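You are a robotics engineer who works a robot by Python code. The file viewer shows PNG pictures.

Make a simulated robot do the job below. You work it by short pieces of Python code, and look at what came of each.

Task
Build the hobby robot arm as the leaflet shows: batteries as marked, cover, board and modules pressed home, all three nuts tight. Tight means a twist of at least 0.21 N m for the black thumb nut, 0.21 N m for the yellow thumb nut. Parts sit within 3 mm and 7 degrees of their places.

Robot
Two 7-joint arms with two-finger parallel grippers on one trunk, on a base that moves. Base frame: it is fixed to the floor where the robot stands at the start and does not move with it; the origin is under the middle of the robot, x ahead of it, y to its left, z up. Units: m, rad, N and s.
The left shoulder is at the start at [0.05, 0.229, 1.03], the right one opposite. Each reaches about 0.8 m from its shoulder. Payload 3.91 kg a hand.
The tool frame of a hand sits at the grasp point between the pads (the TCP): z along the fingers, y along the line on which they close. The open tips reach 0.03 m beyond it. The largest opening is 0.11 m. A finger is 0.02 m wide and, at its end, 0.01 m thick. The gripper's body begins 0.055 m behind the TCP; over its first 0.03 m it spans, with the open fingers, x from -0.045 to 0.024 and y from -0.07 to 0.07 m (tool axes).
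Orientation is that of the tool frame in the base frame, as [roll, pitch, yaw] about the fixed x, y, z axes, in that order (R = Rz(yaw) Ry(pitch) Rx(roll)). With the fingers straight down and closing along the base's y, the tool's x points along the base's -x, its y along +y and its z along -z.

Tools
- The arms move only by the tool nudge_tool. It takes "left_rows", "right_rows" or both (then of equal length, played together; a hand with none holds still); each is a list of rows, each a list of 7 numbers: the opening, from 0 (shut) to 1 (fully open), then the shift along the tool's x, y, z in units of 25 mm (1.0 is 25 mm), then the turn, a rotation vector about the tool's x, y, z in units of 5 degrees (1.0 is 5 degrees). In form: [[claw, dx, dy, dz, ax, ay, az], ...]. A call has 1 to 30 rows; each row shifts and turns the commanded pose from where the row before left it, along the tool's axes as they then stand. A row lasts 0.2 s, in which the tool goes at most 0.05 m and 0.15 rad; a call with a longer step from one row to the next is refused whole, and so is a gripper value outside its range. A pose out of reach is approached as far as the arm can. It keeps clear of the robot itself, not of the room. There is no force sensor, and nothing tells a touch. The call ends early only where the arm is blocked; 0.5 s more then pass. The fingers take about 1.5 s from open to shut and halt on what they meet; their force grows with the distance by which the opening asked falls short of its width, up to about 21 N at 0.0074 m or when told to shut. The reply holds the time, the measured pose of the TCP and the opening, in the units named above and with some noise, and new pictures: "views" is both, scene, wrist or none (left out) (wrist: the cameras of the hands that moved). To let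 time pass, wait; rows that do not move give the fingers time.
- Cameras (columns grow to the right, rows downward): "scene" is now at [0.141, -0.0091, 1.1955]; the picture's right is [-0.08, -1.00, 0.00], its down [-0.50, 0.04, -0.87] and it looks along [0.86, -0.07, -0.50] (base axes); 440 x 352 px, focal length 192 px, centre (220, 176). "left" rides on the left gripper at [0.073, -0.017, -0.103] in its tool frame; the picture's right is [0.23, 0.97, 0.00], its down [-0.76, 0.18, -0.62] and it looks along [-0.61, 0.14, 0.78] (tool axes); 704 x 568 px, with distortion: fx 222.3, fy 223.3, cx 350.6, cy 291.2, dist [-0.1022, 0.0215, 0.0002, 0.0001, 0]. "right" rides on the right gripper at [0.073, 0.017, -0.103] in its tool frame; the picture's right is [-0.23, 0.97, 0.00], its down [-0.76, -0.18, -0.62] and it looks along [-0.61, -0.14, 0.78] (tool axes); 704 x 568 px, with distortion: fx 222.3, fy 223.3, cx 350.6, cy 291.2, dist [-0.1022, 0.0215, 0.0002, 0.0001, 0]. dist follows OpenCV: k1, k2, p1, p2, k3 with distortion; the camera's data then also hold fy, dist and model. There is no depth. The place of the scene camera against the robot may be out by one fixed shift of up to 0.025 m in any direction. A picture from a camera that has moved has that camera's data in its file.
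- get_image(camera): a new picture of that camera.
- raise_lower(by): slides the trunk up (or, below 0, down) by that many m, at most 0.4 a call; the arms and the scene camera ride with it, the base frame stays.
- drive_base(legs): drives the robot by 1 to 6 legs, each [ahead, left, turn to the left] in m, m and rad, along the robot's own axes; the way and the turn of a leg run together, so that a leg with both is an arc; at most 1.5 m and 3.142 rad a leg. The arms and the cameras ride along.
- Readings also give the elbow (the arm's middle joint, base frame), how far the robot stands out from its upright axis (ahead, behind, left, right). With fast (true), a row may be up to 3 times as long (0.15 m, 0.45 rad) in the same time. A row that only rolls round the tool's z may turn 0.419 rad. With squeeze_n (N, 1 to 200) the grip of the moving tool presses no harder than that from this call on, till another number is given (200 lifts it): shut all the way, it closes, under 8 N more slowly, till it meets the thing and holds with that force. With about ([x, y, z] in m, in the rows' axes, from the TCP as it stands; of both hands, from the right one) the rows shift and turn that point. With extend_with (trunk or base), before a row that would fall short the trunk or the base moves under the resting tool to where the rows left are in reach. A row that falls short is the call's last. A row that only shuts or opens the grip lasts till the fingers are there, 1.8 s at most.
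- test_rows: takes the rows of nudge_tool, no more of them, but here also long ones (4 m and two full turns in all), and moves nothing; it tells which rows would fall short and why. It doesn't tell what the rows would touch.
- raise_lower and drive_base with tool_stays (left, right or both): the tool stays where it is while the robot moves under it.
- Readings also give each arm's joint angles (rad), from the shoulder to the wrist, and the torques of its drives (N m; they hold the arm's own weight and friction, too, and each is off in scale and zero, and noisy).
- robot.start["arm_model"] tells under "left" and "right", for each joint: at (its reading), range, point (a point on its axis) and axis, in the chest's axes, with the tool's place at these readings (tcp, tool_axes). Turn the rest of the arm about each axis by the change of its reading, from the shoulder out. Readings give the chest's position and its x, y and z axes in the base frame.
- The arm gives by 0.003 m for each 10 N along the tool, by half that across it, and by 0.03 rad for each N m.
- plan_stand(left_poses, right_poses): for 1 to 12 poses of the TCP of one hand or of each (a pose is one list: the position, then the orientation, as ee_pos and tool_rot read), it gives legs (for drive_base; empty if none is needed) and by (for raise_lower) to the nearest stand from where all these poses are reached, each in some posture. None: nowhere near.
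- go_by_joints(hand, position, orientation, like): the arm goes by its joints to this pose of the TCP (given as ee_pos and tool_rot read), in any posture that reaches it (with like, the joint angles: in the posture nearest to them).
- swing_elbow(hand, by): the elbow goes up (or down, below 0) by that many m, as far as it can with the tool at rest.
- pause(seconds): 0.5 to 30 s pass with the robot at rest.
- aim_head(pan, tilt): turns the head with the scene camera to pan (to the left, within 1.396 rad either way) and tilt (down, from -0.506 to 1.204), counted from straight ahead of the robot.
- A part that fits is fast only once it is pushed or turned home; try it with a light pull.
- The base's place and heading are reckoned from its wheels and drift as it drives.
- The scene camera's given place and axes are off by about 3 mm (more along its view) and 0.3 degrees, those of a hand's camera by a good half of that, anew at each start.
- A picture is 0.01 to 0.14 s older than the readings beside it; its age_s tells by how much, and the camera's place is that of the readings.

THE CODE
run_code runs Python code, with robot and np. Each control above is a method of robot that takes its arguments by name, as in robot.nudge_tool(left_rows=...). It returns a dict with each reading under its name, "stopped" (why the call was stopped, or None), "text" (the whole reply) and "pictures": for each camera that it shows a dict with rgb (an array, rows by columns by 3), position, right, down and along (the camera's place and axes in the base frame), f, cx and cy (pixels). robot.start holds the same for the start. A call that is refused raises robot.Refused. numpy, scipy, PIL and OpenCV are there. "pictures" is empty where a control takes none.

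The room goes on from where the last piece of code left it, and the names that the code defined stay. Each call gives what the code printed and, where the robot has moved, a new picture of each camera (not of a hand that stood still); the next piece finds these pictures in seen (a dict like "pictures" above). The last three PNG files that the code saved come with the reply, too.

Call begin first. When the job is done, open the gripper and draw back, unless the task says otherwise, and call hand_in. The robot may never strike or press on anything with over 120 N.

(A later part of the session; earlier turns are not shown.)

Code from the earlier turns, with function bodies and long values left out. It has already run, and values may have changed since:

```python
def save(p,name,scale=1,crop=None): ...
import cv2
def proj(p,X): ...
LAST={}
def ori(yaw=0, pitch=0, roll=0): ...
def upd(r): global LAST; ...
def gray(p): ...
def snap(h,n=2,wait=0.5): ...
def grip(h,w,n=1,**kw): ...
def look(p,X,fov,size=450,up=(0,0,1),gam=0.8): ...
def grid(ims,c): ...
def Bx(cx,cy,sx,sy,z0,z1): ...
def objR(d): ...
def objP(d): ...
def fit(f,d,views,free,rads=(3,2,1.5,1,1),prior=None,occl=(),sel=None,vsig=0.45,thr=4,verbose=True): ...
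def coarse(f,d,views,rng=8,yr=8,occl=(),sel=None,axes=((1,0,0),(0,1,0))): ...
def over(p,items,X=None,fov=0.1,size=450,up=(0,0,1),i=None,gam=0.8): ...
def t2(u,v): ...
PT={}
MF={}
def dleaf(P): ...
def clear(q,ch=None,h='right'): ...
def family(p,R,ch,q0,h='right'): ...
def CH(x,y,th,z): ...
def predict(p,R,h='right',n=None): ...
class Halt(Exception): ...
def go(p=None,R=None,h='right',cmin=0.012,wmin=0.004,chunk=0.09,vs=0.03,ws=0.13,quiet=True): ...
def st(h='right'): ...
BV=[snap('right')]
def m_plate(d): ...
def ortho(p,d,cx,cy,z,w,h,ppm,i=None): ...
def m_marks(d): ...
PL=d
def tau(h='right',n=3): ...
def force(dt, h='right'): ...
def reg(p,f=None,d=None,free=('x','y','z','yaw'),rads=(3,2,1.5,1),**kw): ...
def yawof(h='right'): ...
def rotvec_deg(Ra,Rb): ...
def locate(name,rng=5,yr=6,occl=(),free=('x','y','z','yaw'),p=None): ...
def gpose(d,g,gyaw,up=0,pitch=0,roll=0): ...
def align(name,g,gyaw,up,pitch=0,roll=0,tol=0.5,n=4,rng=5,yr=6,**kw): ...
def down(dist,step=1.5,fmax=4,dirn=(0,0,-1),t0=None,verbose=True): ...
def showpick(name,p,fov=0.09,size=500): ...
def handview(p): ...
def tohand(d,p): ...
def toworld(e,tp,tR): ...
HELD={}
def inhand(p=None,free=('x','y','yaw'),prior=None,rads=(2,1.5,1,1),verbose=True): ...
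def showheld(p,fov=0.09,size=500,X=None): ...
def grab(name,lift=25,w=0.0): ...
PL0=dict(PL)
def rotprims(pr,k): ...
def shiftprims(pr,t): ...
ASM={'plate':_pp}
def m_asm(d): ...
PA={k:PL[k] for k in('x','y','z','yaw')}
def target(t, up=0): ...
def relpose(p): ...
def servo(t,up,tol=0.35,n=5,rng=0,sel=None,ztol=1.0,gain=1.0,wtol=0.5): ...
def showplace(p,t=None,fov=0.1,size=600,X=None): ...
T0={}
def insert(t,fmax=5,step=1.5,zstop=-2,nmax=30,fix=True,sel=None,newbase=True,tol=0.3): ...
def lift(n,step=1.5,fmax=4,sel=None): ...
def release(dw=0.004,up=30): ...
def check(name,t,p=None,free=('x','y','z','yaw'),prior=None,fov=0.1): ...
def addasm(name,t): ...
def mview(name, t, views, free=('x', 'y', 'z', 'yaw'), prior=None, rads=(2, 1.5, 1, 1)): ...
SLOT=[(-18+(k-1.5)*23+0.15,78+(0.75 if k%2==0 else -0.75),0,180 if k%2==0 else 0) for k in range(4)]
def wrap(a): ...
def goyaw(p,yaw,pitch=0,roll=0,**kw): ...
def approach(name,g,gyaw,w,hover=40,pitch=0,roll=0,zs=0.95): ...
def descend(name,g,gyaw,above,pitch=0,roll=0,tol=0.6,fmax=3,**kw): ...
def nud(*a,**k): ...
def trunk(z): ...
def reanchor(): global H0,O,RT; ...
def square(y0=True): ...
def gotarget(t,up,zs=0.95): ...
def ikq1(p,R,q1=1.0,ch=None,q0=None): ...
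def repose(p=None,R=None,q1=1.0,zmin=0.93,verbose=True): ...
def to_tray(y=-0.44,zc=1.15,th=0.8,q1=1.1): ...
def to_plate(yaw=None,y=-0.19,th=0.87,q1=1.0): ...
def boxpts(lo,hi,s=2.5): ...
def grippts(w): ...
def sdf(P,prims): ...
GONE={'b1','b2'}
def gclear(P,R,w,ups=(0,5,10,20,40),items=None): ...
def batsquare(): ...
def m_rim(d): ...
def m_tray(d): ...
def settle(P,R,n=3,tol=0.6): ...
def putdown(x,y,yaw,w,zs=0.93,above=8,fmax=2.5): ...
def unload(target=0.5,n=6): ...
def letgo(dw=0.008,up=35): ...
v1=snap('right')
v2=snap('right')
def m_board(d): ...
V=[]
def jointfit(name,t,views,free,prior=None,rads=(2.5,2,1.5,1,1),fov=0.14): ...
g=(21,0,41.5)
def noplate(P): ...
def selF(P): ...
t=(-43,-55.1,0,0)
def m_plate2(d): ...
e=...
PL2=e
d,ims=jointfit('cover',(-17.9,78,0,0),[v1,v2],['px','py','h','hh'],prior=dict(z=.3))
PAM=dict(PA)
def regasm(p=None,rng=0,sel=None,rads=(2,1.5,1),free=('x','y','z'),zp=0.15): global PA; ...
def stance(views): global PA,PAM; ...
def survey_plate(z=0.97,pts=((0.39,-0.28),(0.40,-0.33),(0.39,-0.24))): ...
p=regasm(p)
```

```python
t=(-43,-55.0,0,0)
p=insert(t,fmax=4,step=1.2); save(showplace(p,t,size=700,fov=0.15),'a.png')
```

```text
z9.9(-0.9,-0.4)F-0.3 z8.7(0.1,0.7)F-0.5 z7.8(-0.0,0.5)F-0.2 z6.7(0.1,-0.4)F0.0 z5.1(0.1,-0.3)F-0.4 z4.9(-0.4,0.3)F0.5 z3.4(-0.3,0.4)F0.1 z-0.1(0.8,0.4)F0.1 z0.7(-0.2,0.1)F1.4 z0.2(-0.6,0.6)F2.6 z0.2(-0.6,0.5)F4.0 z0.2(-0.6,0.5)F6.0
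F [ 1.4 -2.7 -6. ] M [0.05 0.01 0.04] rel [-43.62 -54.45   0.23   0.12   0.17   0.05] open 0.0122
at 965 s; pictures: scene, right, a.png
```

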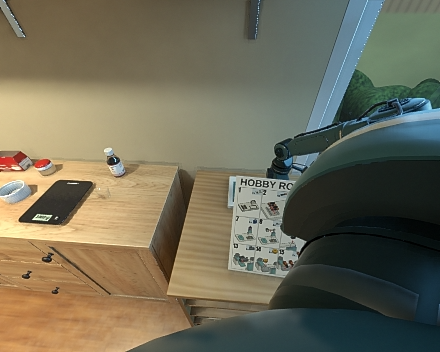

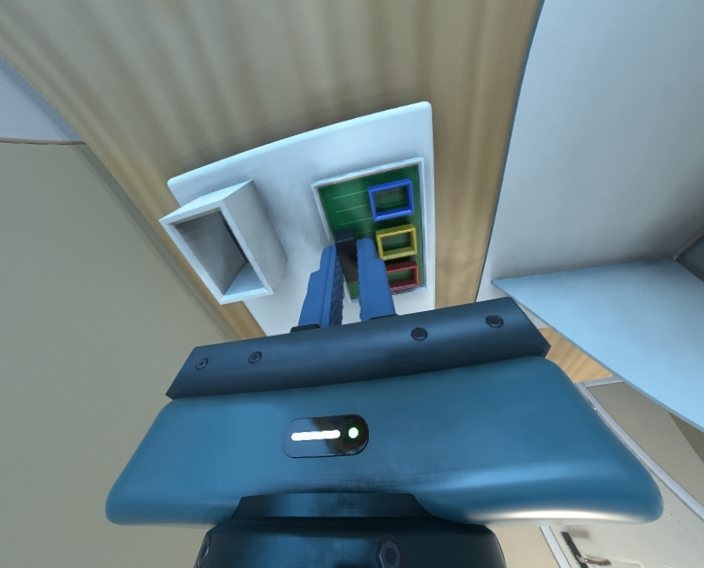

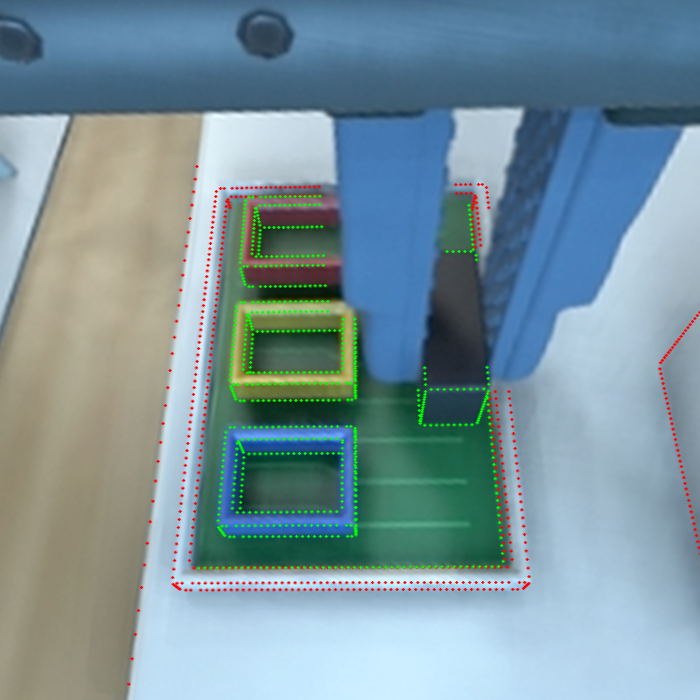

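```python
def presstest(t,fpress=17,fpull=2.5,sel=None):
    p=insert(t,fmax=fpress,newbase=False,fix=False,nmax=9,sel=sel); z0=relpose(p)[2]; log=[]; held=False
    nud((0,0,fpress/2.6*0.6))
    for i in range(12):
        nud((0,0,1.2)); p=regasm(sel=sel); rp=relpose(p); F,M=force(tau(n=2)-T0['t']); log.append(f'z{rp[2]-t[2]:.1f} F{-F[2]:.1f}')
        if F[2]>fpull+1: held=rp[2]-z0<1.2; break
        if rp[2]-z0>2.2: break
    print(' '.join(log),'HELD' if held else 'NOT HELD'); return held
ok=presstest(t)
if ok:
    letgo(dw=0.005); grip('right',0.07)
    V=[snap('right')]
    for P,y in(([0.37,-0.33,0.9],20),([0.385,-0.33,0.89],-30),([0.37,-0.33,0.9],-90)):
        go(P,ori(y)); V.append(snap('right'))
    d,ims=jointfit('board',t,V,['px','py','pz','sx','sa','sia','sb','sib','sh','sp'],rads=(1.5,1,1,1),prior=dict(sa=.3,sia=.3,sx=.3),fov=0.12)
    save(grid(ims,2),'a.png')
```

```text
z0.2(-0.6,0.5)F8.1 z0.2(-0.6,0.6)F11.3 z0.2(-0.6,0.6)F19.0
F [  6.2  -1.8 -19. ] M [0.09 0.59 0.07] rel [-43.56 -54.39   0.2    0.06   0.14   0.07] open 0.0122
z0.2 F8.7 z0.2 F6.7 z0.2 F2.9 z0.2 F0.2 z0.2 F-1.5 z4.2 F3.1 NOT HELD
at 978 s; pictures: scene, right
```

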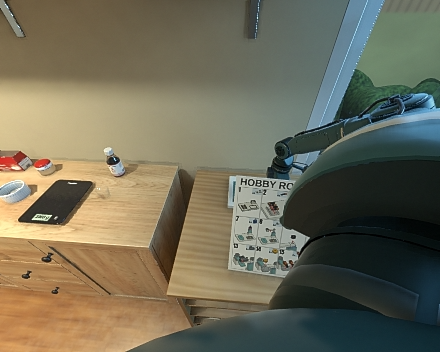

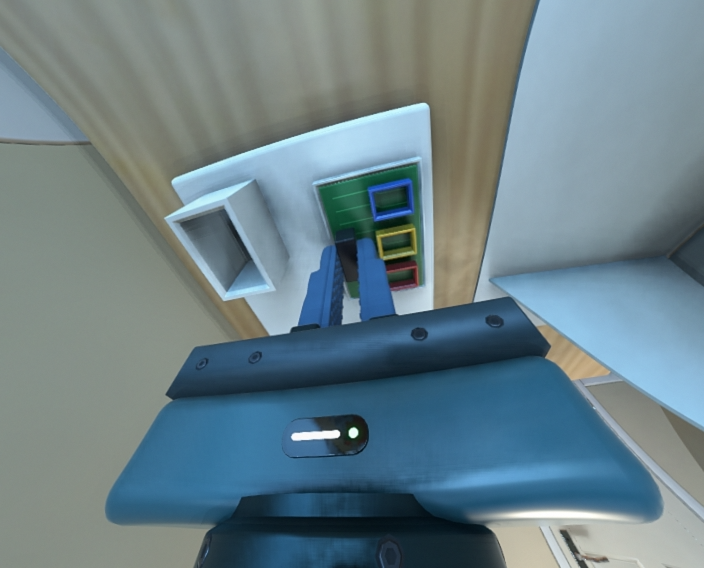

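```python
inhand(free=('x','y','z','yaw','rx','ry'))
p=insert(t,fmax=4,step=1.0)
p=insert(t,fmax=20,newbase=False,fix=False,nmax=12)
nud((0,0,5)); log=[]
for i in range(14):
    nud((0,0,0.6)); p=regasm(); rp=relpose(p); F,M=force(tau(n=4)-T0['t']); log.append(f'z{rp[2]:.1f} F{-F[2]:.1f}')
    if F[2]>3 or rp[2]>1.5: break
print(' '.join(log)); st()
```

```text
x=0.91(0.12) y=20.87(0.09) z=-42.16(0.24) yaw=-90.33(0.13) rx=0.85(0.26) ry=-0.52(0.41) n 685 res 0.27
z1.4(-0.5,0.5)F-1.6 z0.4(-0.4,0.5)F-0.4 z-0.4(-0.3,0.6)F0.1 z-0.3(-0.2,0.5)F1.2 z-0.4(-0.1,0.6)F3.5 z-0.5(-0.2,0.6)F4.8
F [ 0.4 -3.4 -4.8] M [ 0.07 -0.15  0.  ] rel [-43.15 -54.41  -0.49  -0.24  -0.31   1.  ] open 0.0122
z-0.5(-0.1,0.6)F8.7 z-0.6(-0.1,0.6)F10.8 z-0.6(-0.1,0.6)F15.0 z-0.5(-0.1,0.6)F18.2 z-0.5(-0.1,0.6)F20.7
F [  3.5  -3.1 -20.7] M [ 0.12 -0.36 -0.05] rel [-43.12 -54.41  -0.55  -0.31  -0.4    1.06] open 0.0122
z-0.5 F11.3 z-0.5 F9.4 z-0.4 F7.2 z-0.5 F7.3 z-0.4 F5.1 z-0.4 F3.5 z-0.4 F3.1 z-0.2 F1.7 z-0.2 F0.6 z-0.1 F-0.3 z-0.1 F-0.5 z0.1 F-2.3 z0.3 F-2.4 z0.9 F-2.5
p [ 383.2 -334.4  846.1] yaw 89.6 q [ 0.68  1.43 -1.39  1.29  1.68 -0.86 -0.9 ] clr [0.063 0.086] open 0.0122
at 1029 s; pictures: scene
```

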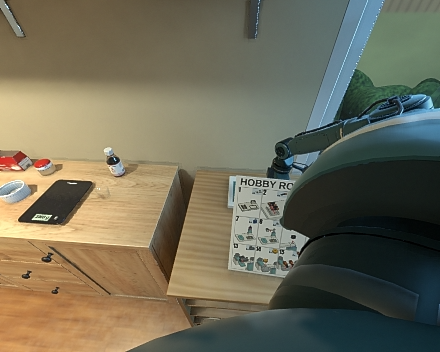

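```python
def trace(n,step,stop=lambda z,F:False,t=None):
    log=[]
    for i in range(n):
        nud((0,0,step)); p=regasm(); rp=relpose(p); F,M=force(tau(n=4)-T0['t']); z=rp[2]-(t[2] if t else 0); log.append(f'z{z:.1f}/{-F[2]:.1f}')
        if stop(z,-F[2]): break
    print(' '.join(log)); return p
p=trace(12,0.6,lambda z,F:z>4.5 or F<-7)
p=trace(14,-0.6,lambda z,F:F>1.5 and z<0.5)
p=trace(12,0.6,lambda z,F:z>3 or F<-7)
```

```text
z0.8/-2.6 z2.8/-2.7 z3.0/-2.4 z4.3/-2.8 z4.6/-0.7
z4.8/1.4 z5.0/1.8 z5.0/1.5 z4.9/3.7 z4.8/5.5 z4.7/5.4 z4.4/7.6 z4.0/5.7 z-0.0/-0.1 z-0.1/-0.2 z-0.3/1.7
z-0.3/2.1 z-0.3/1.9 z-0.3/0.2 z-0.3/-2.0 z-0.3/-2.3 z-0.3/-4.6 z-0.3/-4.5 z-0.0/-5.9 z2.9/-2.4 z3.2/-2.4
at 1091 s; pictures: scene
```

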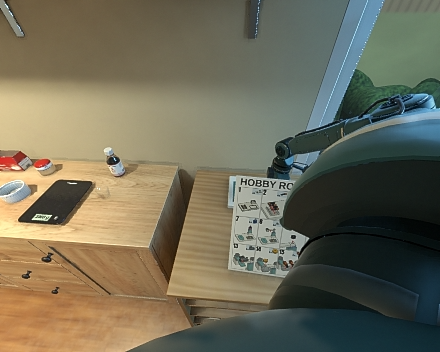

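```python
t=(-43,-54.4,0,0)
p=insert(t,fmax=4,step=1.0,newbase=False)
p=insert(t,fmax=20,newbase=False,fix=False,nmax=12)
unload(); w=LAST['right_opening']; grip('right',w+0.004); upd(robot.pause(seconds=1))
def heldz(p,name):
    # where the part is in the hand, z free
    e=fit(MF[name],HELD['d'],[handview(p)],['x','y','z'],rads=(4,3,2,1.5,1),verbose=False); return e
pa=snap('right')
print(grip('right',0.0,squeeze_n=2)); upd(robot.pause(seconds=1.5)); pb=snap('right'); T0['t']=tau()
for i in range(6):
    nud((0,0,1)); pc=regasm(); F,M=force(tau(n=3)-T0['t']); e=heldz(pc,'board'); print('hand z',round(relpose(pc)[2],2),'board in hand',round(e['z']-HELD['d']['z'],2),'F',np.round(F,1),LAST['right_opening'])
save(grid([look(q,objP(PA)+[-0.043,-0.065,0.005],0.11,450) for q in(pa,pb,pc)],3),'a.png')
```

```text
z3.5(-0.5,-0.0)F-1.8 z2.8(-0.3,-0.1)F0.3 z1.7(-0.2,-0.0)F1.1 z0.5(-0.1,-0.0)F0.9 z-0.0(-0.2,-0.1)F0.7 z-0.5(-0.2,-0.1)F1.4 z-0.5(-0.2,-0.1)F3.5 z-0.3(-0.3,-0.1)F5.2
F [-0.5 -2.6 -5.2] M [ 0.05 -0.22 -0.03] rel [-43.28 -54.46  -0.33  -0.21  -0.27   1.1 ] open 0.0122
z-0.4(-0.3,-0.1)F8.9 z-0.4(-0.2,-0.1)F10.8 z-0.5(-0.2,-0.1)F12.5 z-0.5(-0.2,-0.0)F16.7 z-1.1(-0.1,0.0)F20.7
F [  3.   -2.6 -20.7] M [ 0.1  -0.33 -0.06] rel [-43.07 -54.4   -1.08  -0.25  -0.37   1.15] open 0.0122
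0.0132
hand z 0.67 board in hand 3.2 F [0.6 0.1 1.1] 0.0133
hand z 1.39 board in hand 3.47 F [-0.5 -0.1  0.5] 0.0133
hand z 2.05 board in hand 2.82 F [-0.3  0.2  0.4] 0.0132
hand z 3.05 board in hand 3.17 F [1.2 0.5 0.5] 0.0133
hand z 4.26 board in hand 3.97 F [-0.9 -0.1  0.5] 0.0133
hand z 5.28 board in hand 3.27 F [-1.2  0.2 -0.1] 0.0132
at 1131 s; pictures: scene, a.png
```

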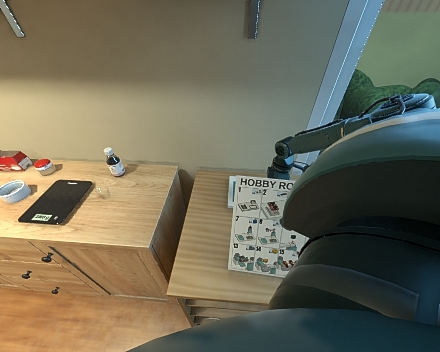

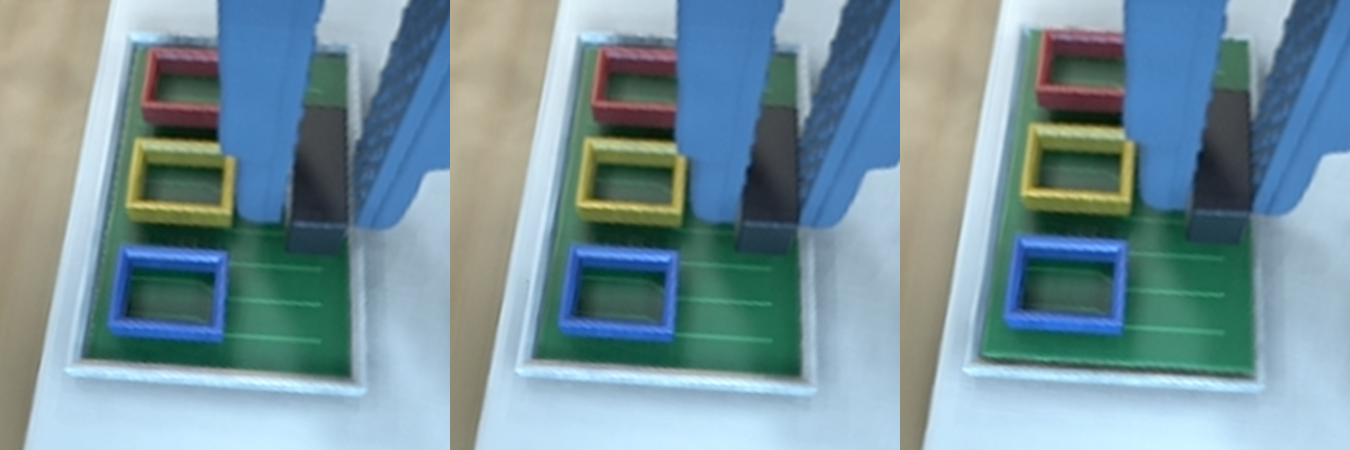

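```python
p=trace(9,-1,lambda z,F:F>1.5)
grip('right',0.018,squeeze_n=200); HELD.clear(); nud((0,0,30),vs=0.006); grip('right',0.07)
V=[snap('right')]
for P,y in(([0.38,-0.33,0.885],20),([0.39,-0.33,0.885],-30),([0.37,-0.33,0.885],-90)):
    go(P,ori(y)); V.append(snap('right'))
d,ims=jointfit('board',(-43,-54.5,1,0),V,['px','py','pz'],rads=(2,1.5,1,1),fov=0.12)
save(grid([look(p,objP(PA)+[-0.043,-0.055,0.005],0.12,650) for p in V],2),'a.png')
```

```text
z4.9/2.3
x=405.17(0.40) y=-280.97(0.40) z=803.55(0.40) yaw=-0.41(0.02) px=-43.91(0.04) py=-54.97(0.04) pz=0.49(0.10) n 7101 res 0.25
at 1146 s; pictures: scene, right, a.png
```

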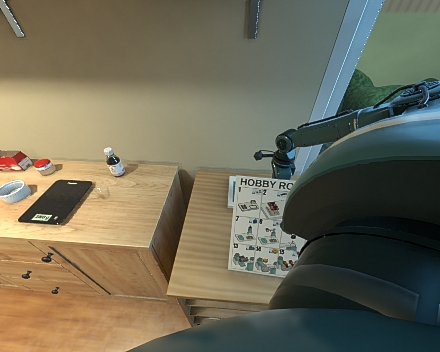

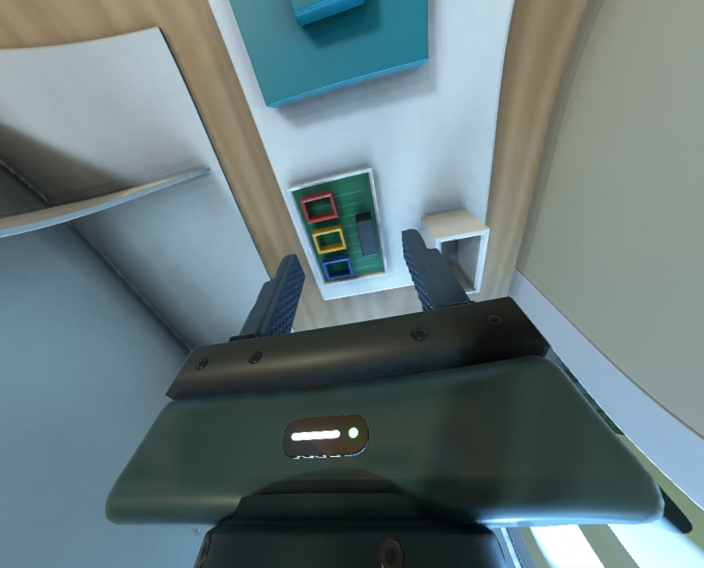

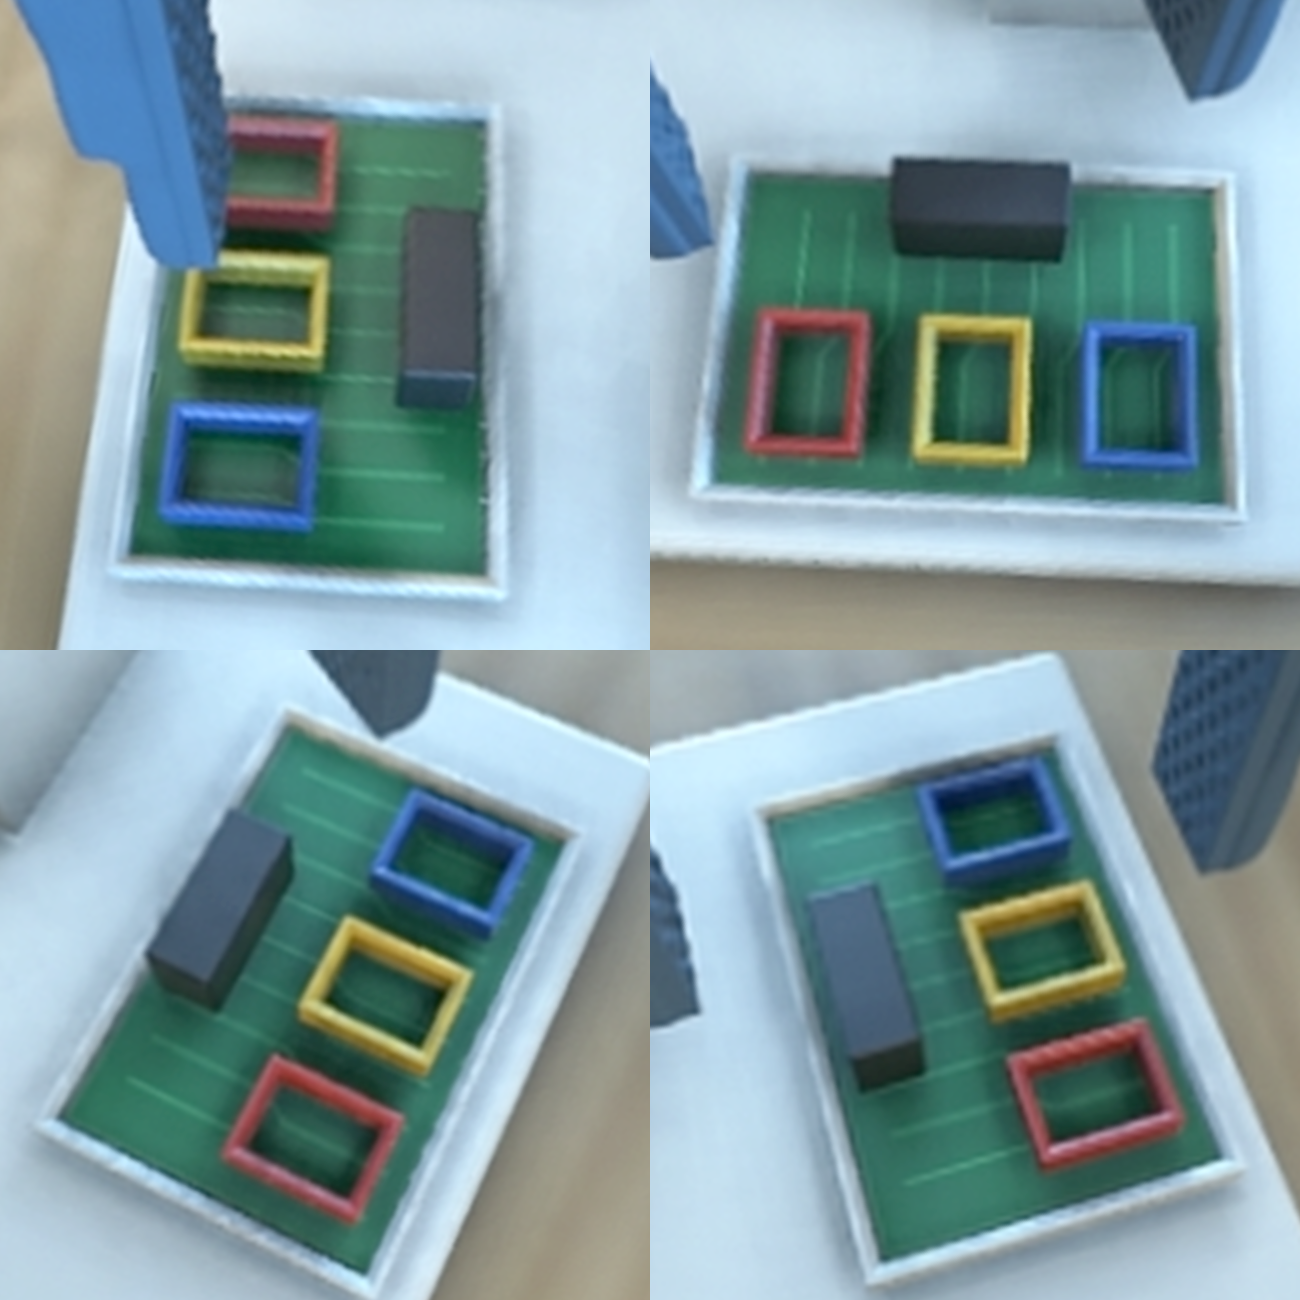

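```python
addasm('board',(d['px'],d['py'],d['pz'],0)); TB=(d['px'],d['py'],d['pz'])
def W(x,y,z): return objP(PAM)+objR(PAM)@np.array([x,y,z])*1e-3
def tiprel(p): return objR(PA).T@(p['tp']+p['tR']@[0,0,0.03]-objP(PA))*1e3
def servotip(x,y,z,yaw,n=3,tol=0.5):
    R=objR(PAM)@ori(yaw)
    for i in range(n):
        p=regasm(); e=np.array([x,y,z])-tiprel(p); w=rotvec_deg(R,p['tR'])
        if np.abs(e).max()<tol and np.linalg.norm(w)<0.6: break
        nud(objR(PA)@e,w)
    return p
def press(fmax,step=2,nmax=30,hold=1.0):
    nud((0,0,-1)); T0['t']=tau(); log=[]
    for i in range(nmax):
        nud((0,0,-step)); p=regasm(); F,M=force(tau(n=2)-T0['t']); log.append(f'{tiprel(p)[2]:.2f}/{-F[2]:.0f}')
        if -F[2]>fmax: break
    upd(robot.pause(seconds=hold)); p=regasm(); log.append(f'{tiprel(p)[2]:.2f}')
    print('press',' '.join(log),'F',np.round(F,1),'xy',np.round(tiprel(p)[:2],1)); return p
grip('right',0.0)
go(W(-51,-55,75),ori(-0.5)); servotip(-51,-55,15,0)
p=press(38,step=1.5)
nud((0,0,40),vs=0.006)
```

```text
press 12.49/-1 12.04/1 12.21/4 12.16/5 12.09/9 12.10/11 12.09/15 12.06/17 12.17/22 12.14/24 12.16/28 12.15/30 11.93/34 11.90/36 11.89/38 11.81/42 11.80 F [  6.2   1.1 -41.8] xy [-50.8 -55.3]
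at 1181 s; pictures: scene, right
```

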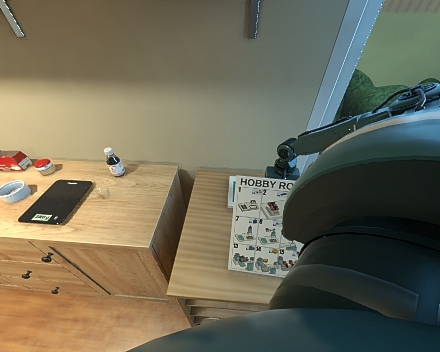

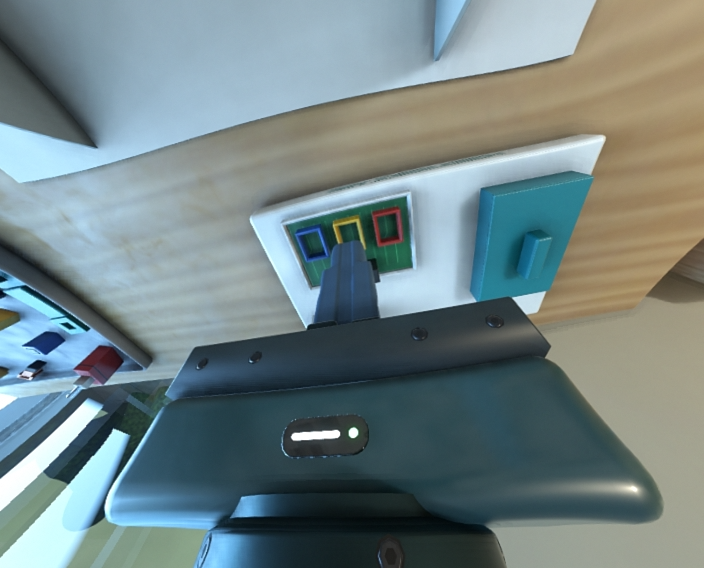

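```python
def flow(pa,pb,Xs):
    uv=proj(pa,np.array([W(*x) for x in Xs])).reshape(-1,1,2).astype(np.float32)
    f1,s_,e_=cv2.calcOpticalFlowPyrLK(gray(pa),gray(pb),uv,None,winSize=(17,17),maxLevel=1); return np.round((f1-uv)[:,0],1).tolist()
def pulltest(x,y,ztip,yaw,w,part_pts,ref_pts,sq=2,n=4,step=1.3):
    grip('right',w+0.008,squeeze_n=200); go(W(x,y,ztip+55),ori(yaw-0.5)); servotip(x,y,ztip+15,yaw); nud((0,0,-12),vs=0.004); servotip(x,y,ztip,yaw,tol=0.4)
    op=grip('right',0.0,squeeze_n=sq); upd(robot.pause(seconds=1.5)); pa=snap('right'); T0['t']=tau(); print('gripped',LAST['right_opening'])
    for i in range(n):
        nud((0,0,step)); pb=snap('right'); F,M=force(tau(n=3)-T0['t']); print(' dz',round((pb['tp'][2]-pa['tp'][2])*1e3,1),'F',np.round(F,1),'part',flow(pa,pb,part_pts),'ref',flow(pa,pb,ref_pts))
    return pa,pb
bp=[(-68,-17,11),(-68,-93,11),(-43,-74,11)]; rp_=[(-67,45,18),(-76,-102,7),(-76,-8,7)]
pa,pb=pulltest(TB[0]+21,TB[1],12,0,0.032,bp,rp_)
```

```text
gripped 0.0317
 dz -0.0 F [0.7 0.2 2.5] part [[-0.0, -0.0], [0.10000000149011612, 0.0], [-0.0, -0.10000000149011612]] ref [[-0.10000000149011612, 0.10000000149011612], [0.10000000149011612, -0.0], [0.10000000149011612, 0.0]]
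 dz 3.2 F [ 0.4  0.6 -0.2] part [[-0.4000000059604645, -0.4000000059604645], [1.0, -0.8999999761581421], [0.20000000298023224, -1.100000023841858]] ref [[-3.200000047683716, -0.800000011920929], [1.2999999523162842, -1.600000023841858], [-0.8999999761581421, -0.8999999761581421]]
 dz 4.3 F [-0.2  0.2  0.7] part [[-0.5, -0.30000001192092896], [1.0, -0.800000011920929], [0.20000000298023224, -1.2000000476837158]] ref [[-4.400000095367432, -0.6000000238418579], [1.7999999523162842, -1.7999999523162842], [-1.2999999523162842, -0.699999988079071]]
 dz 5.8 F [0.2 0.4 0.5] part [[-0.4000000059604645, -0.4000000059604645], [1.2999999523162842, -0.8999999761581421], [0.20000000298023224, -1.0]] ref [[-6.400000095367432, -0.8999999761581421], [2.5, -2.799999952316284], [-1.600000023841858, -1.600000023841858]]
at 1203 s; pictures: scene, right
```

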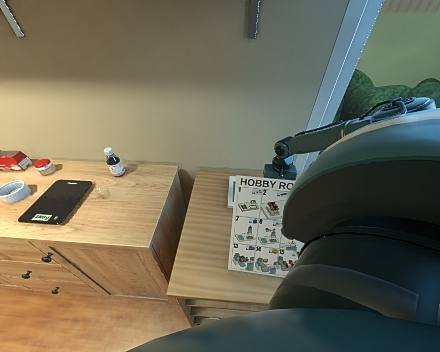

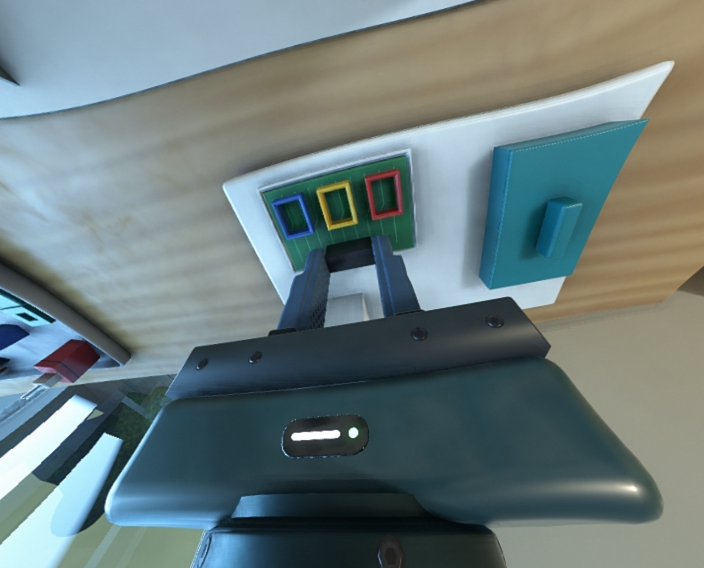

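```python
def flow(pa,pb,Xs):
    uv=proj(pa,np.array([W(*x) for x in Xs])).reshape(-1,1,2).astype(np.float32)
    f1,s_,e_=cv2.calcOpticalFlowPyrLK(gray(pa),gray(pb),uv,None,winSize=(17,17),maxLevel=1); return ' '.join(f'({a:.1f},{b:.1f})' for a,b in (f1-uv)[:,0])
def setback(dz):
    nud((0,0,-dz),vs=0.002); grip('right',LAST['right_opening']+0.008,squeeze_n=200); upd(robot.pause(seconds=0.5)); nud((0,0,25),vs=0.006)
setback(4.0)
print('unpressed'); pa,pb=pulltest(TB[0]+21,TB[1],12,0,0.032,bp,rp_,sq=1,n=5,step=1.0); setback(3.5)
grip('right',0.0); go(W(-51,-55,60),ori(-0.5)); servotip(-51,-55,14,0); p=press(20,step=2); nud((0,0,35),vs=0.006)
print('pressed'); pa,pb=pulltest(TB[0]+21,TB[1],12,0,0.032,bp,rp_,sq=1,n=5,step=1.0)
```

```text
unpressed
gripped 0.032
 dz 0.6 F [0.5 2.6 0.6] part (0.5,-0.1) (0.3,-0.4) (0.3,0.2) ref (-0.3,-0.5) (0.1,-0.4) (-0.1,-0.6)
 dz 1.7 F [0.2 2.3 0.4] part (-0.2,0.2) (0.5,-0.4) (0.2,-0.2) ref (-2.2,-0.4) (1.0,-1.1) (-0.5,-0.6)
 dz 3.0 F [0.  2.9 0.5] part (0.1,0.1) (0.5,-0.5) (0.3,0.0) ref (-2.6,-0.9) (0.9,-1.5) (-0.9,-1.2)
 dz 3.5 F [0.  2.6 0.5] part (0.7,-0.1) (0.5,-0.4) (0.2,0.0) ref (-3.3,-1.1) (1.1,-2.0) (-1.0,-1.7)
 dz 4.5 F [-0.2 -0.5  0.5] part (1.8,0.3) (1.0,-0.5) (0.4,-0.3) ref (-5.0,-0.8) (2.5,-2.5) (-1.0,-1.5)
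press 12.42/-0 12.37/3 12.53/7 12.72/11 12.21/15 12.16/20 12.16/25 12.16 F [  5.6   0.3 -25.3] xy [-50.7 -55.9]
pressed
gripped 0.0315
 dz 1.4 F [ 0.3 -1.4  2.1] part (-0.2,-0.2) (0.6,-0.2) (0.2,-0.7) ref (-1.5,0.1) (0.9,-0.2) (-0.5,0.1)
 dz 2.0 F [ 0.7 -1.5  2.7] part (-0.6,-0.6) (1.1,-0.9) (0.5,-1.3) ref (-2.7,-0.1) (1.2,-0.8) (-1.0,-0.3)
 dz 2.8 F [ 0.5 -1.5  2.7] part (-1.0,-1.0) (1.4,-1.5) (0.6,-2.0) ref (-3.8,-0.4) (1.9,-1.3) (-1.2,-0.6)
 dz 4.7 F [ 0.  -1.7  2.8] part (-1.1,-1.6) (1.8,-2.1) (1.0,-2.2) ref (1.6,-2.2) (2.0,-1.9) (-1.7,-1.2)
 dz 6.1 F [ 0.4 -1.5  2.6] part (-1.6,-2.1) (2.4,-2.6) (1.2,-3.2) ref (-6.2,-1.0) (2.7,-2.4) (-2.0,-1.4)
at 1276 s; pictures: scene
```

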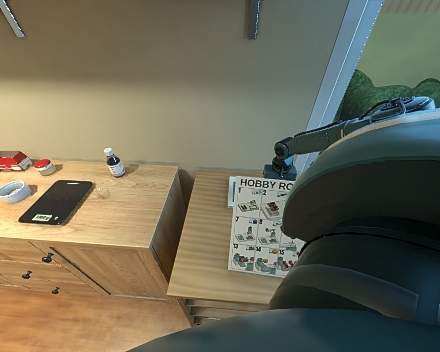

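```python
st()
grip('right',LAST['right_opening']+0.008,squeeze_n=200); upd(robot.pause(seconds=0.5)); nud((0,0,50),vs=0.008)
grip('right',0.0); go(W(-18,78,100),ori(-0.5)); servotip(-18,78,35,0); p=press(22,step=2); nud((0,0,25),vs=0.006)
cp=[(-66,45.5,18),(-66,111,18)]; rp2=[(-68,-17,11),(-83,128,-2)]
pa,pb=pulltest(-18,78,20.5,0,0.012,cp,rp2,sq=1,n=4,step=1.0)
grip('right',LAST['right_opening']+0.008,squeeze_n=200); upd(robot.pause(seconds=0.5)); nud((0,0,40),vs=0.008)
```

```text
p [ 382.7 -335.5  851.6] yaw -0.1 q [ 0.56  1.43 -1.25  1.3   1.64 -0.89  0.7 ] clr [0.063 0.112] open 0.0318
press 33.53/1 33.76/5 33.72/10 33.72/14 33.64/18 33.66/21 33.73/25 33.75 F [  5.3   3.  -25. ] xy [-18.4  78.8]
gripped 0.0118
 dz 0.0 F [0.  1.9 2.2] part (0.1,-0.0) (-0.0,0.1) ref (0.1,0.1) (0.0,-0.0)
 dz 0.9 F [0.1 2.3 2.5] part (0.5,-0.5) (-0.4,-0.2) ref (1.1,-0.7) (-0.4,-0.1)
 dz 2.2 F [-0.2  2.3  2.7] part (0.7,-1.1) (-0.4,-0.9) ref (1.9,-1.3) (-1.1,-0.0)
 dz 3.4 F [-0.2  5.   3. ] part (1.0,-1.7) (-0.4,-1.6) ref (2.8,-2.1) (-1.6,0.0)
at 1325 s; pictures: scene, right
```

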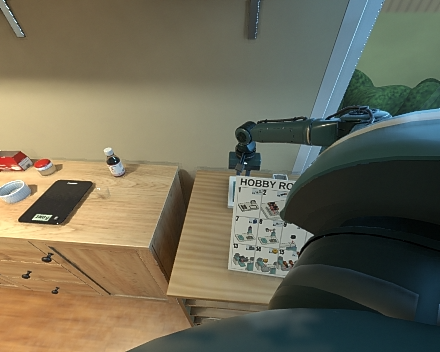

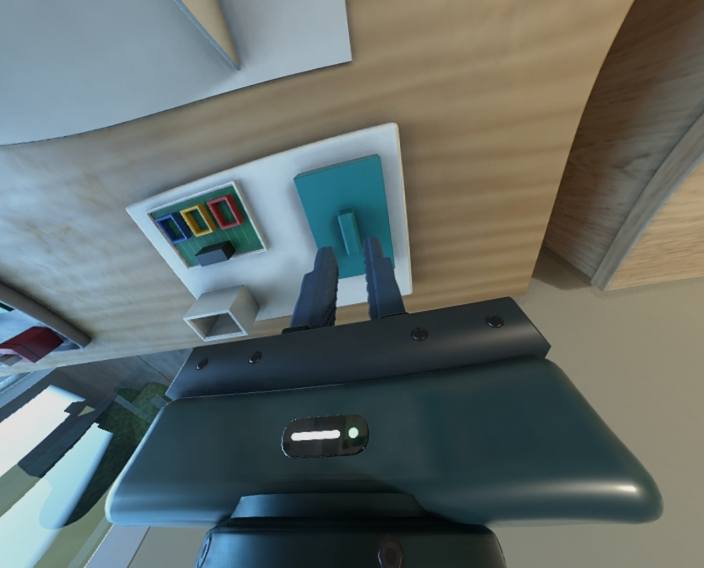

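```python
COV=ASM['cover']
grip('right',0.022); go(W(-18,78,85),ori(-0.5)); servotip(-18,78,36,0); nud((0,0,-12),vs=0.004); p=servotip(-17.8,78.2,21.5,0,tol=0.4)
grip('right',0.0); upd(robot.pause(seconds=0.5)); p=snap('right')
d=dict(PT['cover']); d['x'],d['y'],d['z']=(objP(PA)+objR(PA)@np.array([-17.7,78.4,0])*1e-3)*1e3; d.update(yaw=PA['yaw'],rx=0,ry=0)
HELD['n']='cover'; HELD['d']=tohand(d,p); print({k:round(float(HELD['d'][k]),2) for k in('x','y','z','yaw')},LAST['right_opening'])
ASM.pop('cover'); ASM['plate']=m_plate2(PL2)
for k,n in enumerate(('b1','b4','b2','b3')): addasm(n,SLOT[k])
T0['t']=tau(); log=[]
for i in range(10):
    nud((0,0,1.0 if i<6 else 3)); F,M=force(tau(n=2)-T0['t']); log.append(round(float(F[2]),1))
    if F[2]>14: raise Halt('cover does not come')
print(log)
nud((0,0,30),vs=0.005); p=regasm(); print(relpose(p),PA['_res'])
save(showplace(p,(-18,78,0,0),size=600,fov=0.2),'a.png')
```

```text
{'x': 0.78, 'y': 0.29, 'z': -50.65, 'yaw': 0.13} 0.011
[3.3, 6.1, 0.3, 2.1, 1.7, 1.1, 0.9, 0.7, 0.7, 1.4]
[-17.0565  79.7498  48.622   -0.0005   0.0502  -0.0367] 0.3429925318727707
at 1349 s; pictures: scene, right, a.png
```

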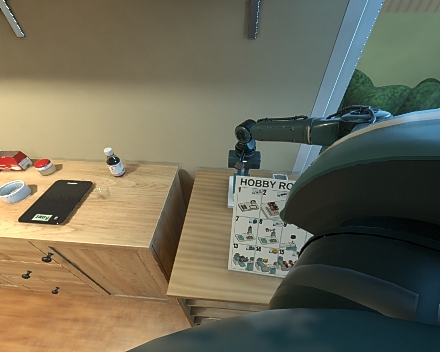

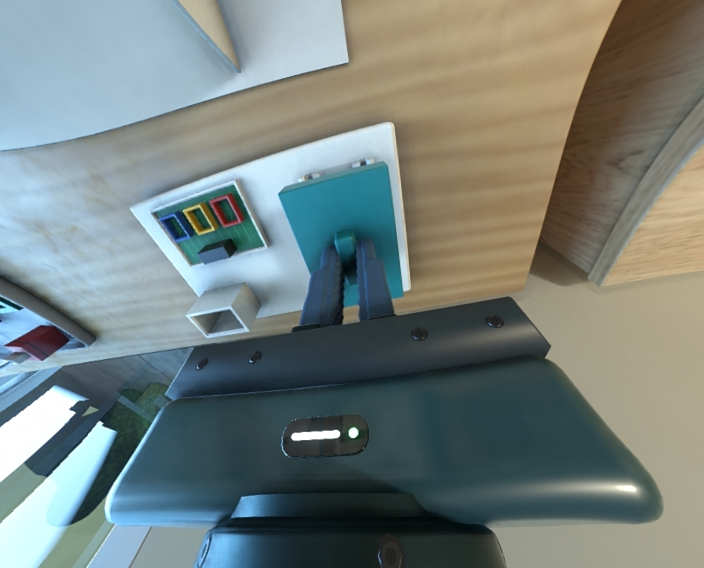

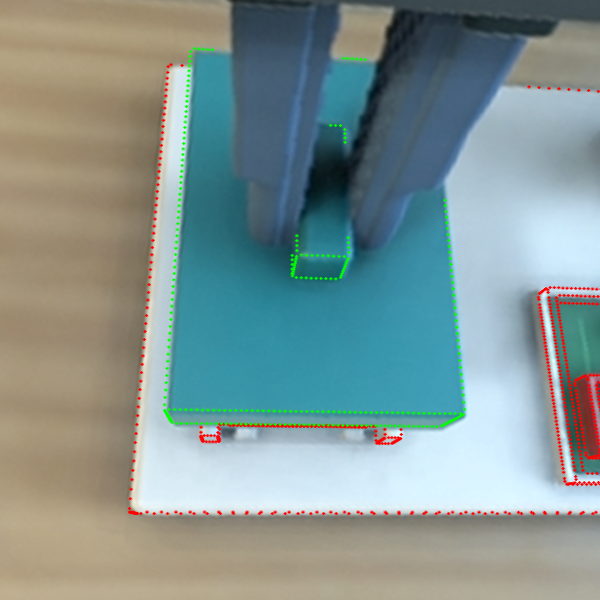

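```python
HD=dict(HELD['d'])
go([0.385,-0.095,0.90]); st(); go([0.385,-0.095,0.845],vs=0.01)
done,F,t0=down(20,step=1.2,fmax=2.5); p=snap('right'); PT['cover']=toworld(HELD['d'],p['tp'],p['tR']); ZT=PT['cover']['z']; print('table z',ZT); PT['cover'].update(rx=0,ry=0); PC=(p['tp'],p['tR'])
nud((0,0,0.8)); grip('right',0.022); HELD.clear(); upd(robot.pause(seconds=0.5)); nud((0,0,45),vs=0.008)
grip('right',0.0)
for k in range(4):
    x=SLOT[k][0]
    if k==0: go(W(x,78,70),ori(-0.5))
    else: go(W(x,78,55),ori(-0.5))
    servotip(x,78,17,0); p=press(17,step=2); nud((0,0,18),vs=0.006); st()
grip('right',0.08); go(W(-5,78,75)); p=regasm(); save(showplace(p,(-18,78,0,0),size=600,fov=0.13),'a.png')
```

```text
p [384.4 -92.1 899.2] yaw -0.7 q [ 0.95  0.96 -1.18  1.17  1.3  -1.32  1.06] clr [0.057 0.109] open 0.011
down [(2.2, 1.2), (3.4, 0.6), (4.6, 0.6), (5.8, -0.2), (7.0, 0.9), (8.2, 0.6), (9.4, 0.8), (10.6, 0.7), (11.8, 0.8), (13.0, 1.3), (14.2, 3.2)] F [ 1.   0.6 -3.2]
table z 779.7725674851971
press 13.62/-1 13.60/4 13.59/10 13.58/14 13.58/18 13.61 F [  2.9   2.9 -17.8] xy [-51.7  77.3]
p [ 354.1 -203.4  857.7] yaw -0.6 q [ 0.68  1.23 -1.17  1.41  1.36 -1.09  1.06] clr [0.032 0.14 ] open 0.0
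press 13.93/-0 13.63/3 13.66/7 13.68/12 13.63/15 13.63/19 13.60 F [  1.8   2.1 -18.7] xy [-28.6  78.1]
p [ 377.6 -202.4  855.8] yaw -0.5 q [ 0.7   1.18 -1.14  1.3   1.37 -1.12  0.97] clr [0.044 0.116] open 0.0
press 13.64/-1 13.60/3 13.58/7 13.52/11 13.53/15 13.58/19 13.55 F [  3.7   2.1 -18.7] xy [-6.5 78.5]
p [ 399.4 -201.2  855.5] yaw -0.6 q [ 0.76  1.14 -1.18  1.17  1.41 -1.13  0.88] clr [0.05  0.094] open 0.0
press 13.89/2 13.63/6 13.66/8 13.64/12 13.63/15 13.62/19 13.64 F [  3.1   1.  -19.2] xy [17.1 77.9]
p [ 425.6 -202.9  855.5] yaw -0.7 q [ 0.8   1.08 -1.15  1.02  1.41 -1.16  0.78] clr [0.051 0.069] open 0.0
at 1437 s; pictures: scene, right, a.png
```

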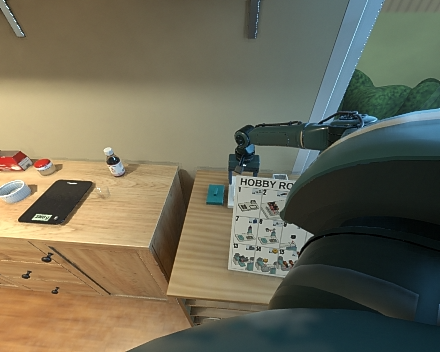

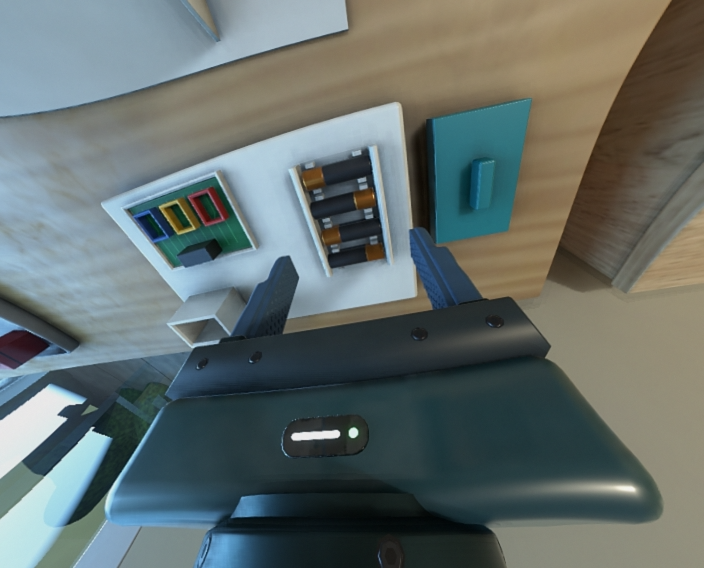

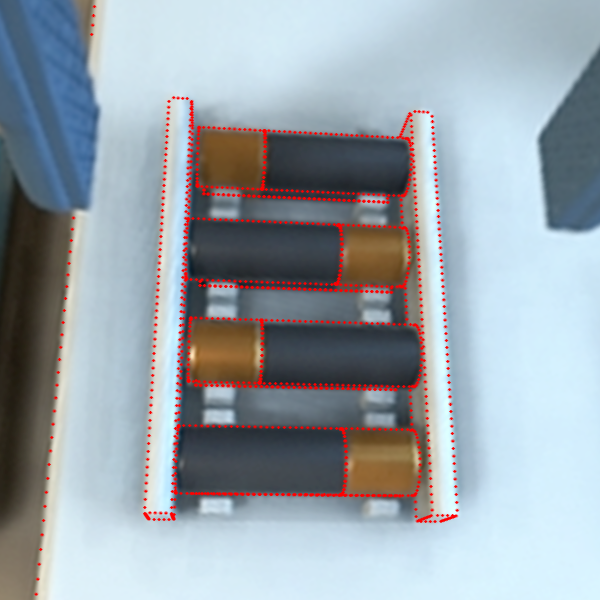

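```python
grip('right',0.022); go(PC[0]+[0,0,0.06],PC[1]); settle(PC[0]+[0,0,0.018],PC[1]); down(17,step=3,fmax=3); print(settle(PC[0],PC[1],tol=0.5))
grip('right',0.0); upd(robot.pause(seconds=0.5)); p=snap('right'); HELD['n']='cover'; HELD['d']=tohand(PT['cover'],p); HELD['d'].update(rx=0,ry=0,yaw=0,y=0)
print({k:round(float(HELD['d'][k]),2) for k in('x','y','z')},{k:round(float(HD[k]),2) for k in('x','y','z')})
nud((0,0,20),vs=0.005); nud((0,0,50),vs=0.015); inhand(free=('x',))
t=(-17.7,77.8,0,0); gotarget(t,40,zs=0.9); p=servo(t,17)
p=insert(t,fmax=5,step=1.2)
if relpose(p)[2]>2.5: raise Halt('cover high')
p=insert(t,fmax=17,newbase=False,fix=False,nmax=8); nud((0,0,4)); letgo()
for k in('b1','b2','b3','b4'): ASM.pop(k)
ASM['plate']=m_plate2(PL2)[:9]; ASM['cover']=COV
grip('right',0.0); servotip(-18,78,37,0); p=press(22,step=2); nud((0,0,25),vs=0.006)
pa,pb=pulltest(-18,78,20.5,0,0.012,cp,rp2,sq=1,n=4,step=1.0)
grip('right',LAST['right_opening']+0.008,squeeze_n=200); upd(robot.pause(seconds=0.5)); nud((0,0,40),vs=0.008)
```

```text
down [(4, -1.0), (7, -0.4), (10, -0.2), (13, -0.2), (16, -0.0), (17, 0.5)] F [ 0.3  0.2 -0.5]
[-0.3961 -0.2957 -1.3735]
{'x': 2.2, 'y': 0.0, 'z': -48.67} {'x': 0.78, 'y': 0.29, 'z': -50.65}
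x=1.74(0.19) n 155 res 0.71
p [ 387.1 -202.6  890.5] yaw -0.7 q [ 0.78  1.23 -1.16  1.33  1.4  -1.19  0.97] clr [0.042 0.107] open 0.011
rel [-18.12  77.75  15.93  -0.21  -0.07  -0.44] err [0.42 0.05 1.07] it 4 res 0.33 n 1388
z15.1(-0.3,-0.1)F-0.1 z13.7(0.3,0.1)F0.4 z12.5(0.1,0.3)F0.2 z11.1(0.2,0.2)F0.1 z9.5(0.3,0.2)F0.3 z9.1(0.3,0.1)F0.4 z7.8(0.5,-0.2)F1.1 z6.7(0.8,-0.1)F1.2 z5.5(0.1,0.1)F0.7 z3.9(0.2,0.0)F1.2 z3.0(0.3,-0.0)F1.1 z1.9(0.2,-0.1)F1.2 z1.0(0.6,0.3)F2.0 z1.0(0.6,0.3)F4.8 z1.0(0.6,0.3)F6.1
F [-4.2  0.4 -6.1] M [-0.02  0.   -0.07] rel [-17.11  78.1    0.97  -0.12   0.02  -0.17] open 0.011
z0.9(0.6,0.3)F7.8 z0.9(0.6,0.3)F11.6 z0.9(0.6,0.3)F13.7 z0.9(0.7,0.3)F15.6 z0.9(0.7,0.4)F19.4
F [ -2.    0.9 -19.4] M [ 0.1  -0.09 -0.08] rel [-17.04  78.18   0.94  -0.2   -0.04  -0.12] open 0.011
F at release [-5.  -2.1  0.1]
press 33.72/0 33.68/4 33.68/8 33.65/12 33.79/15 33.74/18 34.03/23 33.98 F [  2.5   3.  -22.7] xy [-18.   78.2]
gripped 0.0118
 dz -0.0 F [ 0.  -0.1  0.1] part (0.0,0.1) (-0.1,0.1) ref (-0.0,0.0) (0.0,-0.0)
 dz -0.0 F [0.5 0.2 2.3] part (0.5,0.1) (-0.4,0.5) ref (0.2,0.1) (0.2,-0.3)
 dz 0.9 F [-0.3 -0.5  2.3] part (1.2,-0.7) (-1.0,0.0) ref (1.2,-0.6) (-0.4,-0.5)
 dz 2.6 F [ 0.3 -2.9  2.7] part (1.3,-1.3) (-0.8,-0.7) ref (1.9,-1.3) (-1.0,-0.3)
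at 1548 s; pictures: scene, right
```

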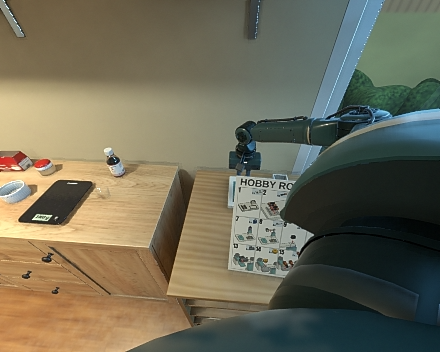

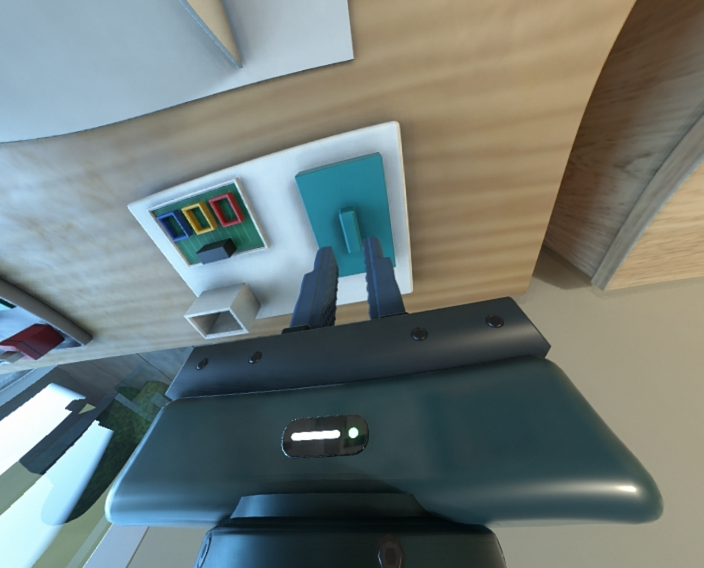

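```python
grip('right',0.040); x,y=TB[0]+21,TB[1]; go(W(x,y,75),ori(-0.5)); servotip(x,y,27,0); nud((0,0,-12),vs=0.004); servotip(x,y,12,0,tol=0.4)
grip('right',0.0,squeeze_n=8); upd(robot.pause(seconds=1)); pa=snap('right')
for i in range(5): nud((0,0,1.2))
pb=snap('right'); dz=(pb['tp'][2]-pa['tp'][2])*1e3; print('lifted',dz,flow(pa,pb,bp)); upd(robot.pause(seconds=1))
setback(max(0,dz-1.5))
grip('right',0.0); go(W(-51,-55,60),ori(-0.5)); servotip(-51,-55,14,0); p=press(22,step=2); nud((0,0,35),vs=0.006)
pa,pb=pulltest(TB[0]+21,TB[1],12,0,0.032,bp,rp_,sq=1,n=4,step=1.0)
grip('right',LAST['right_opening']+0.008,squeeze_n=200); upd(robot.pause(seconds=0.5)); nud((0,0,30),vs=0.008); grip('right',0.07)
V=[snap('right')]
for P,y in(([0.38,-0.33,0.885],80),([0.39,-0.33,0.885],-20),([0.37,-0.33,0.885],-90)):
    go(P,ori(y)); V.append(snap('right'))
ASM.pop('board'); d,ims=jointfit('board',(-43,-55,0.3,0),V,['px','py','pz'],rads=(2,1.5,1,1),fov=0.12); TB=(d['px'],d['py'],d['pz']); addasm('board',TB+(0,))
```

```text
lifted 6.588215501552086 (-0.2,0.2) (4.1,-1.1) (-0.2,-0.4)
press 12.46/-1 12.34/4 12.25/7 12.38/12 12.35/17 12.33/20 12.12/24 12.09 F [  5.3   0.8 -24. ] xy [-50.6 -54. ]
gripped 0.0316
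 dz -0.0 F [0.4 0.4 2.2] part (0.1,-0.1) (-0.1,-0.1) (0.1,0.2) ref (0.1,-0.2) (-0.3,-0.1) (0.1,-0.3)
 dz 3.4 F [-0.   0.   2.6] part (-0.6,-1.0) (1.1,-1.4) (0.5,-1.8) ref (-2.7,-0.7) (1.1,-1.3) (-0.8,-0.8)
 dz 3.7 F [0.2 0.  2.7] part (-1.1,-1.4) (1.7,-2.0) (0.7,-2.6) ref (-4.1,-0.7) (1.9,-1.7) (-1.3,-0.9)
 dz 6.5 F [ 0.4  0.1 -0.2] part (-1.1,-1.2) (2.9,-2.2) (1.1,-2.8) ref (-5.6,-0.5) (3.7,-2.0) (-0.9,-0.8)
x=404.96(0.40) y=-281.28(0.40) z=803.56(0.40) yaw=-0.49(0.01) px=-43.53(0.04) py=-55.07(0.04) pz=0.41(0.10) n 7504 res 0.26
at 1624 s; pictures: scene, right
```

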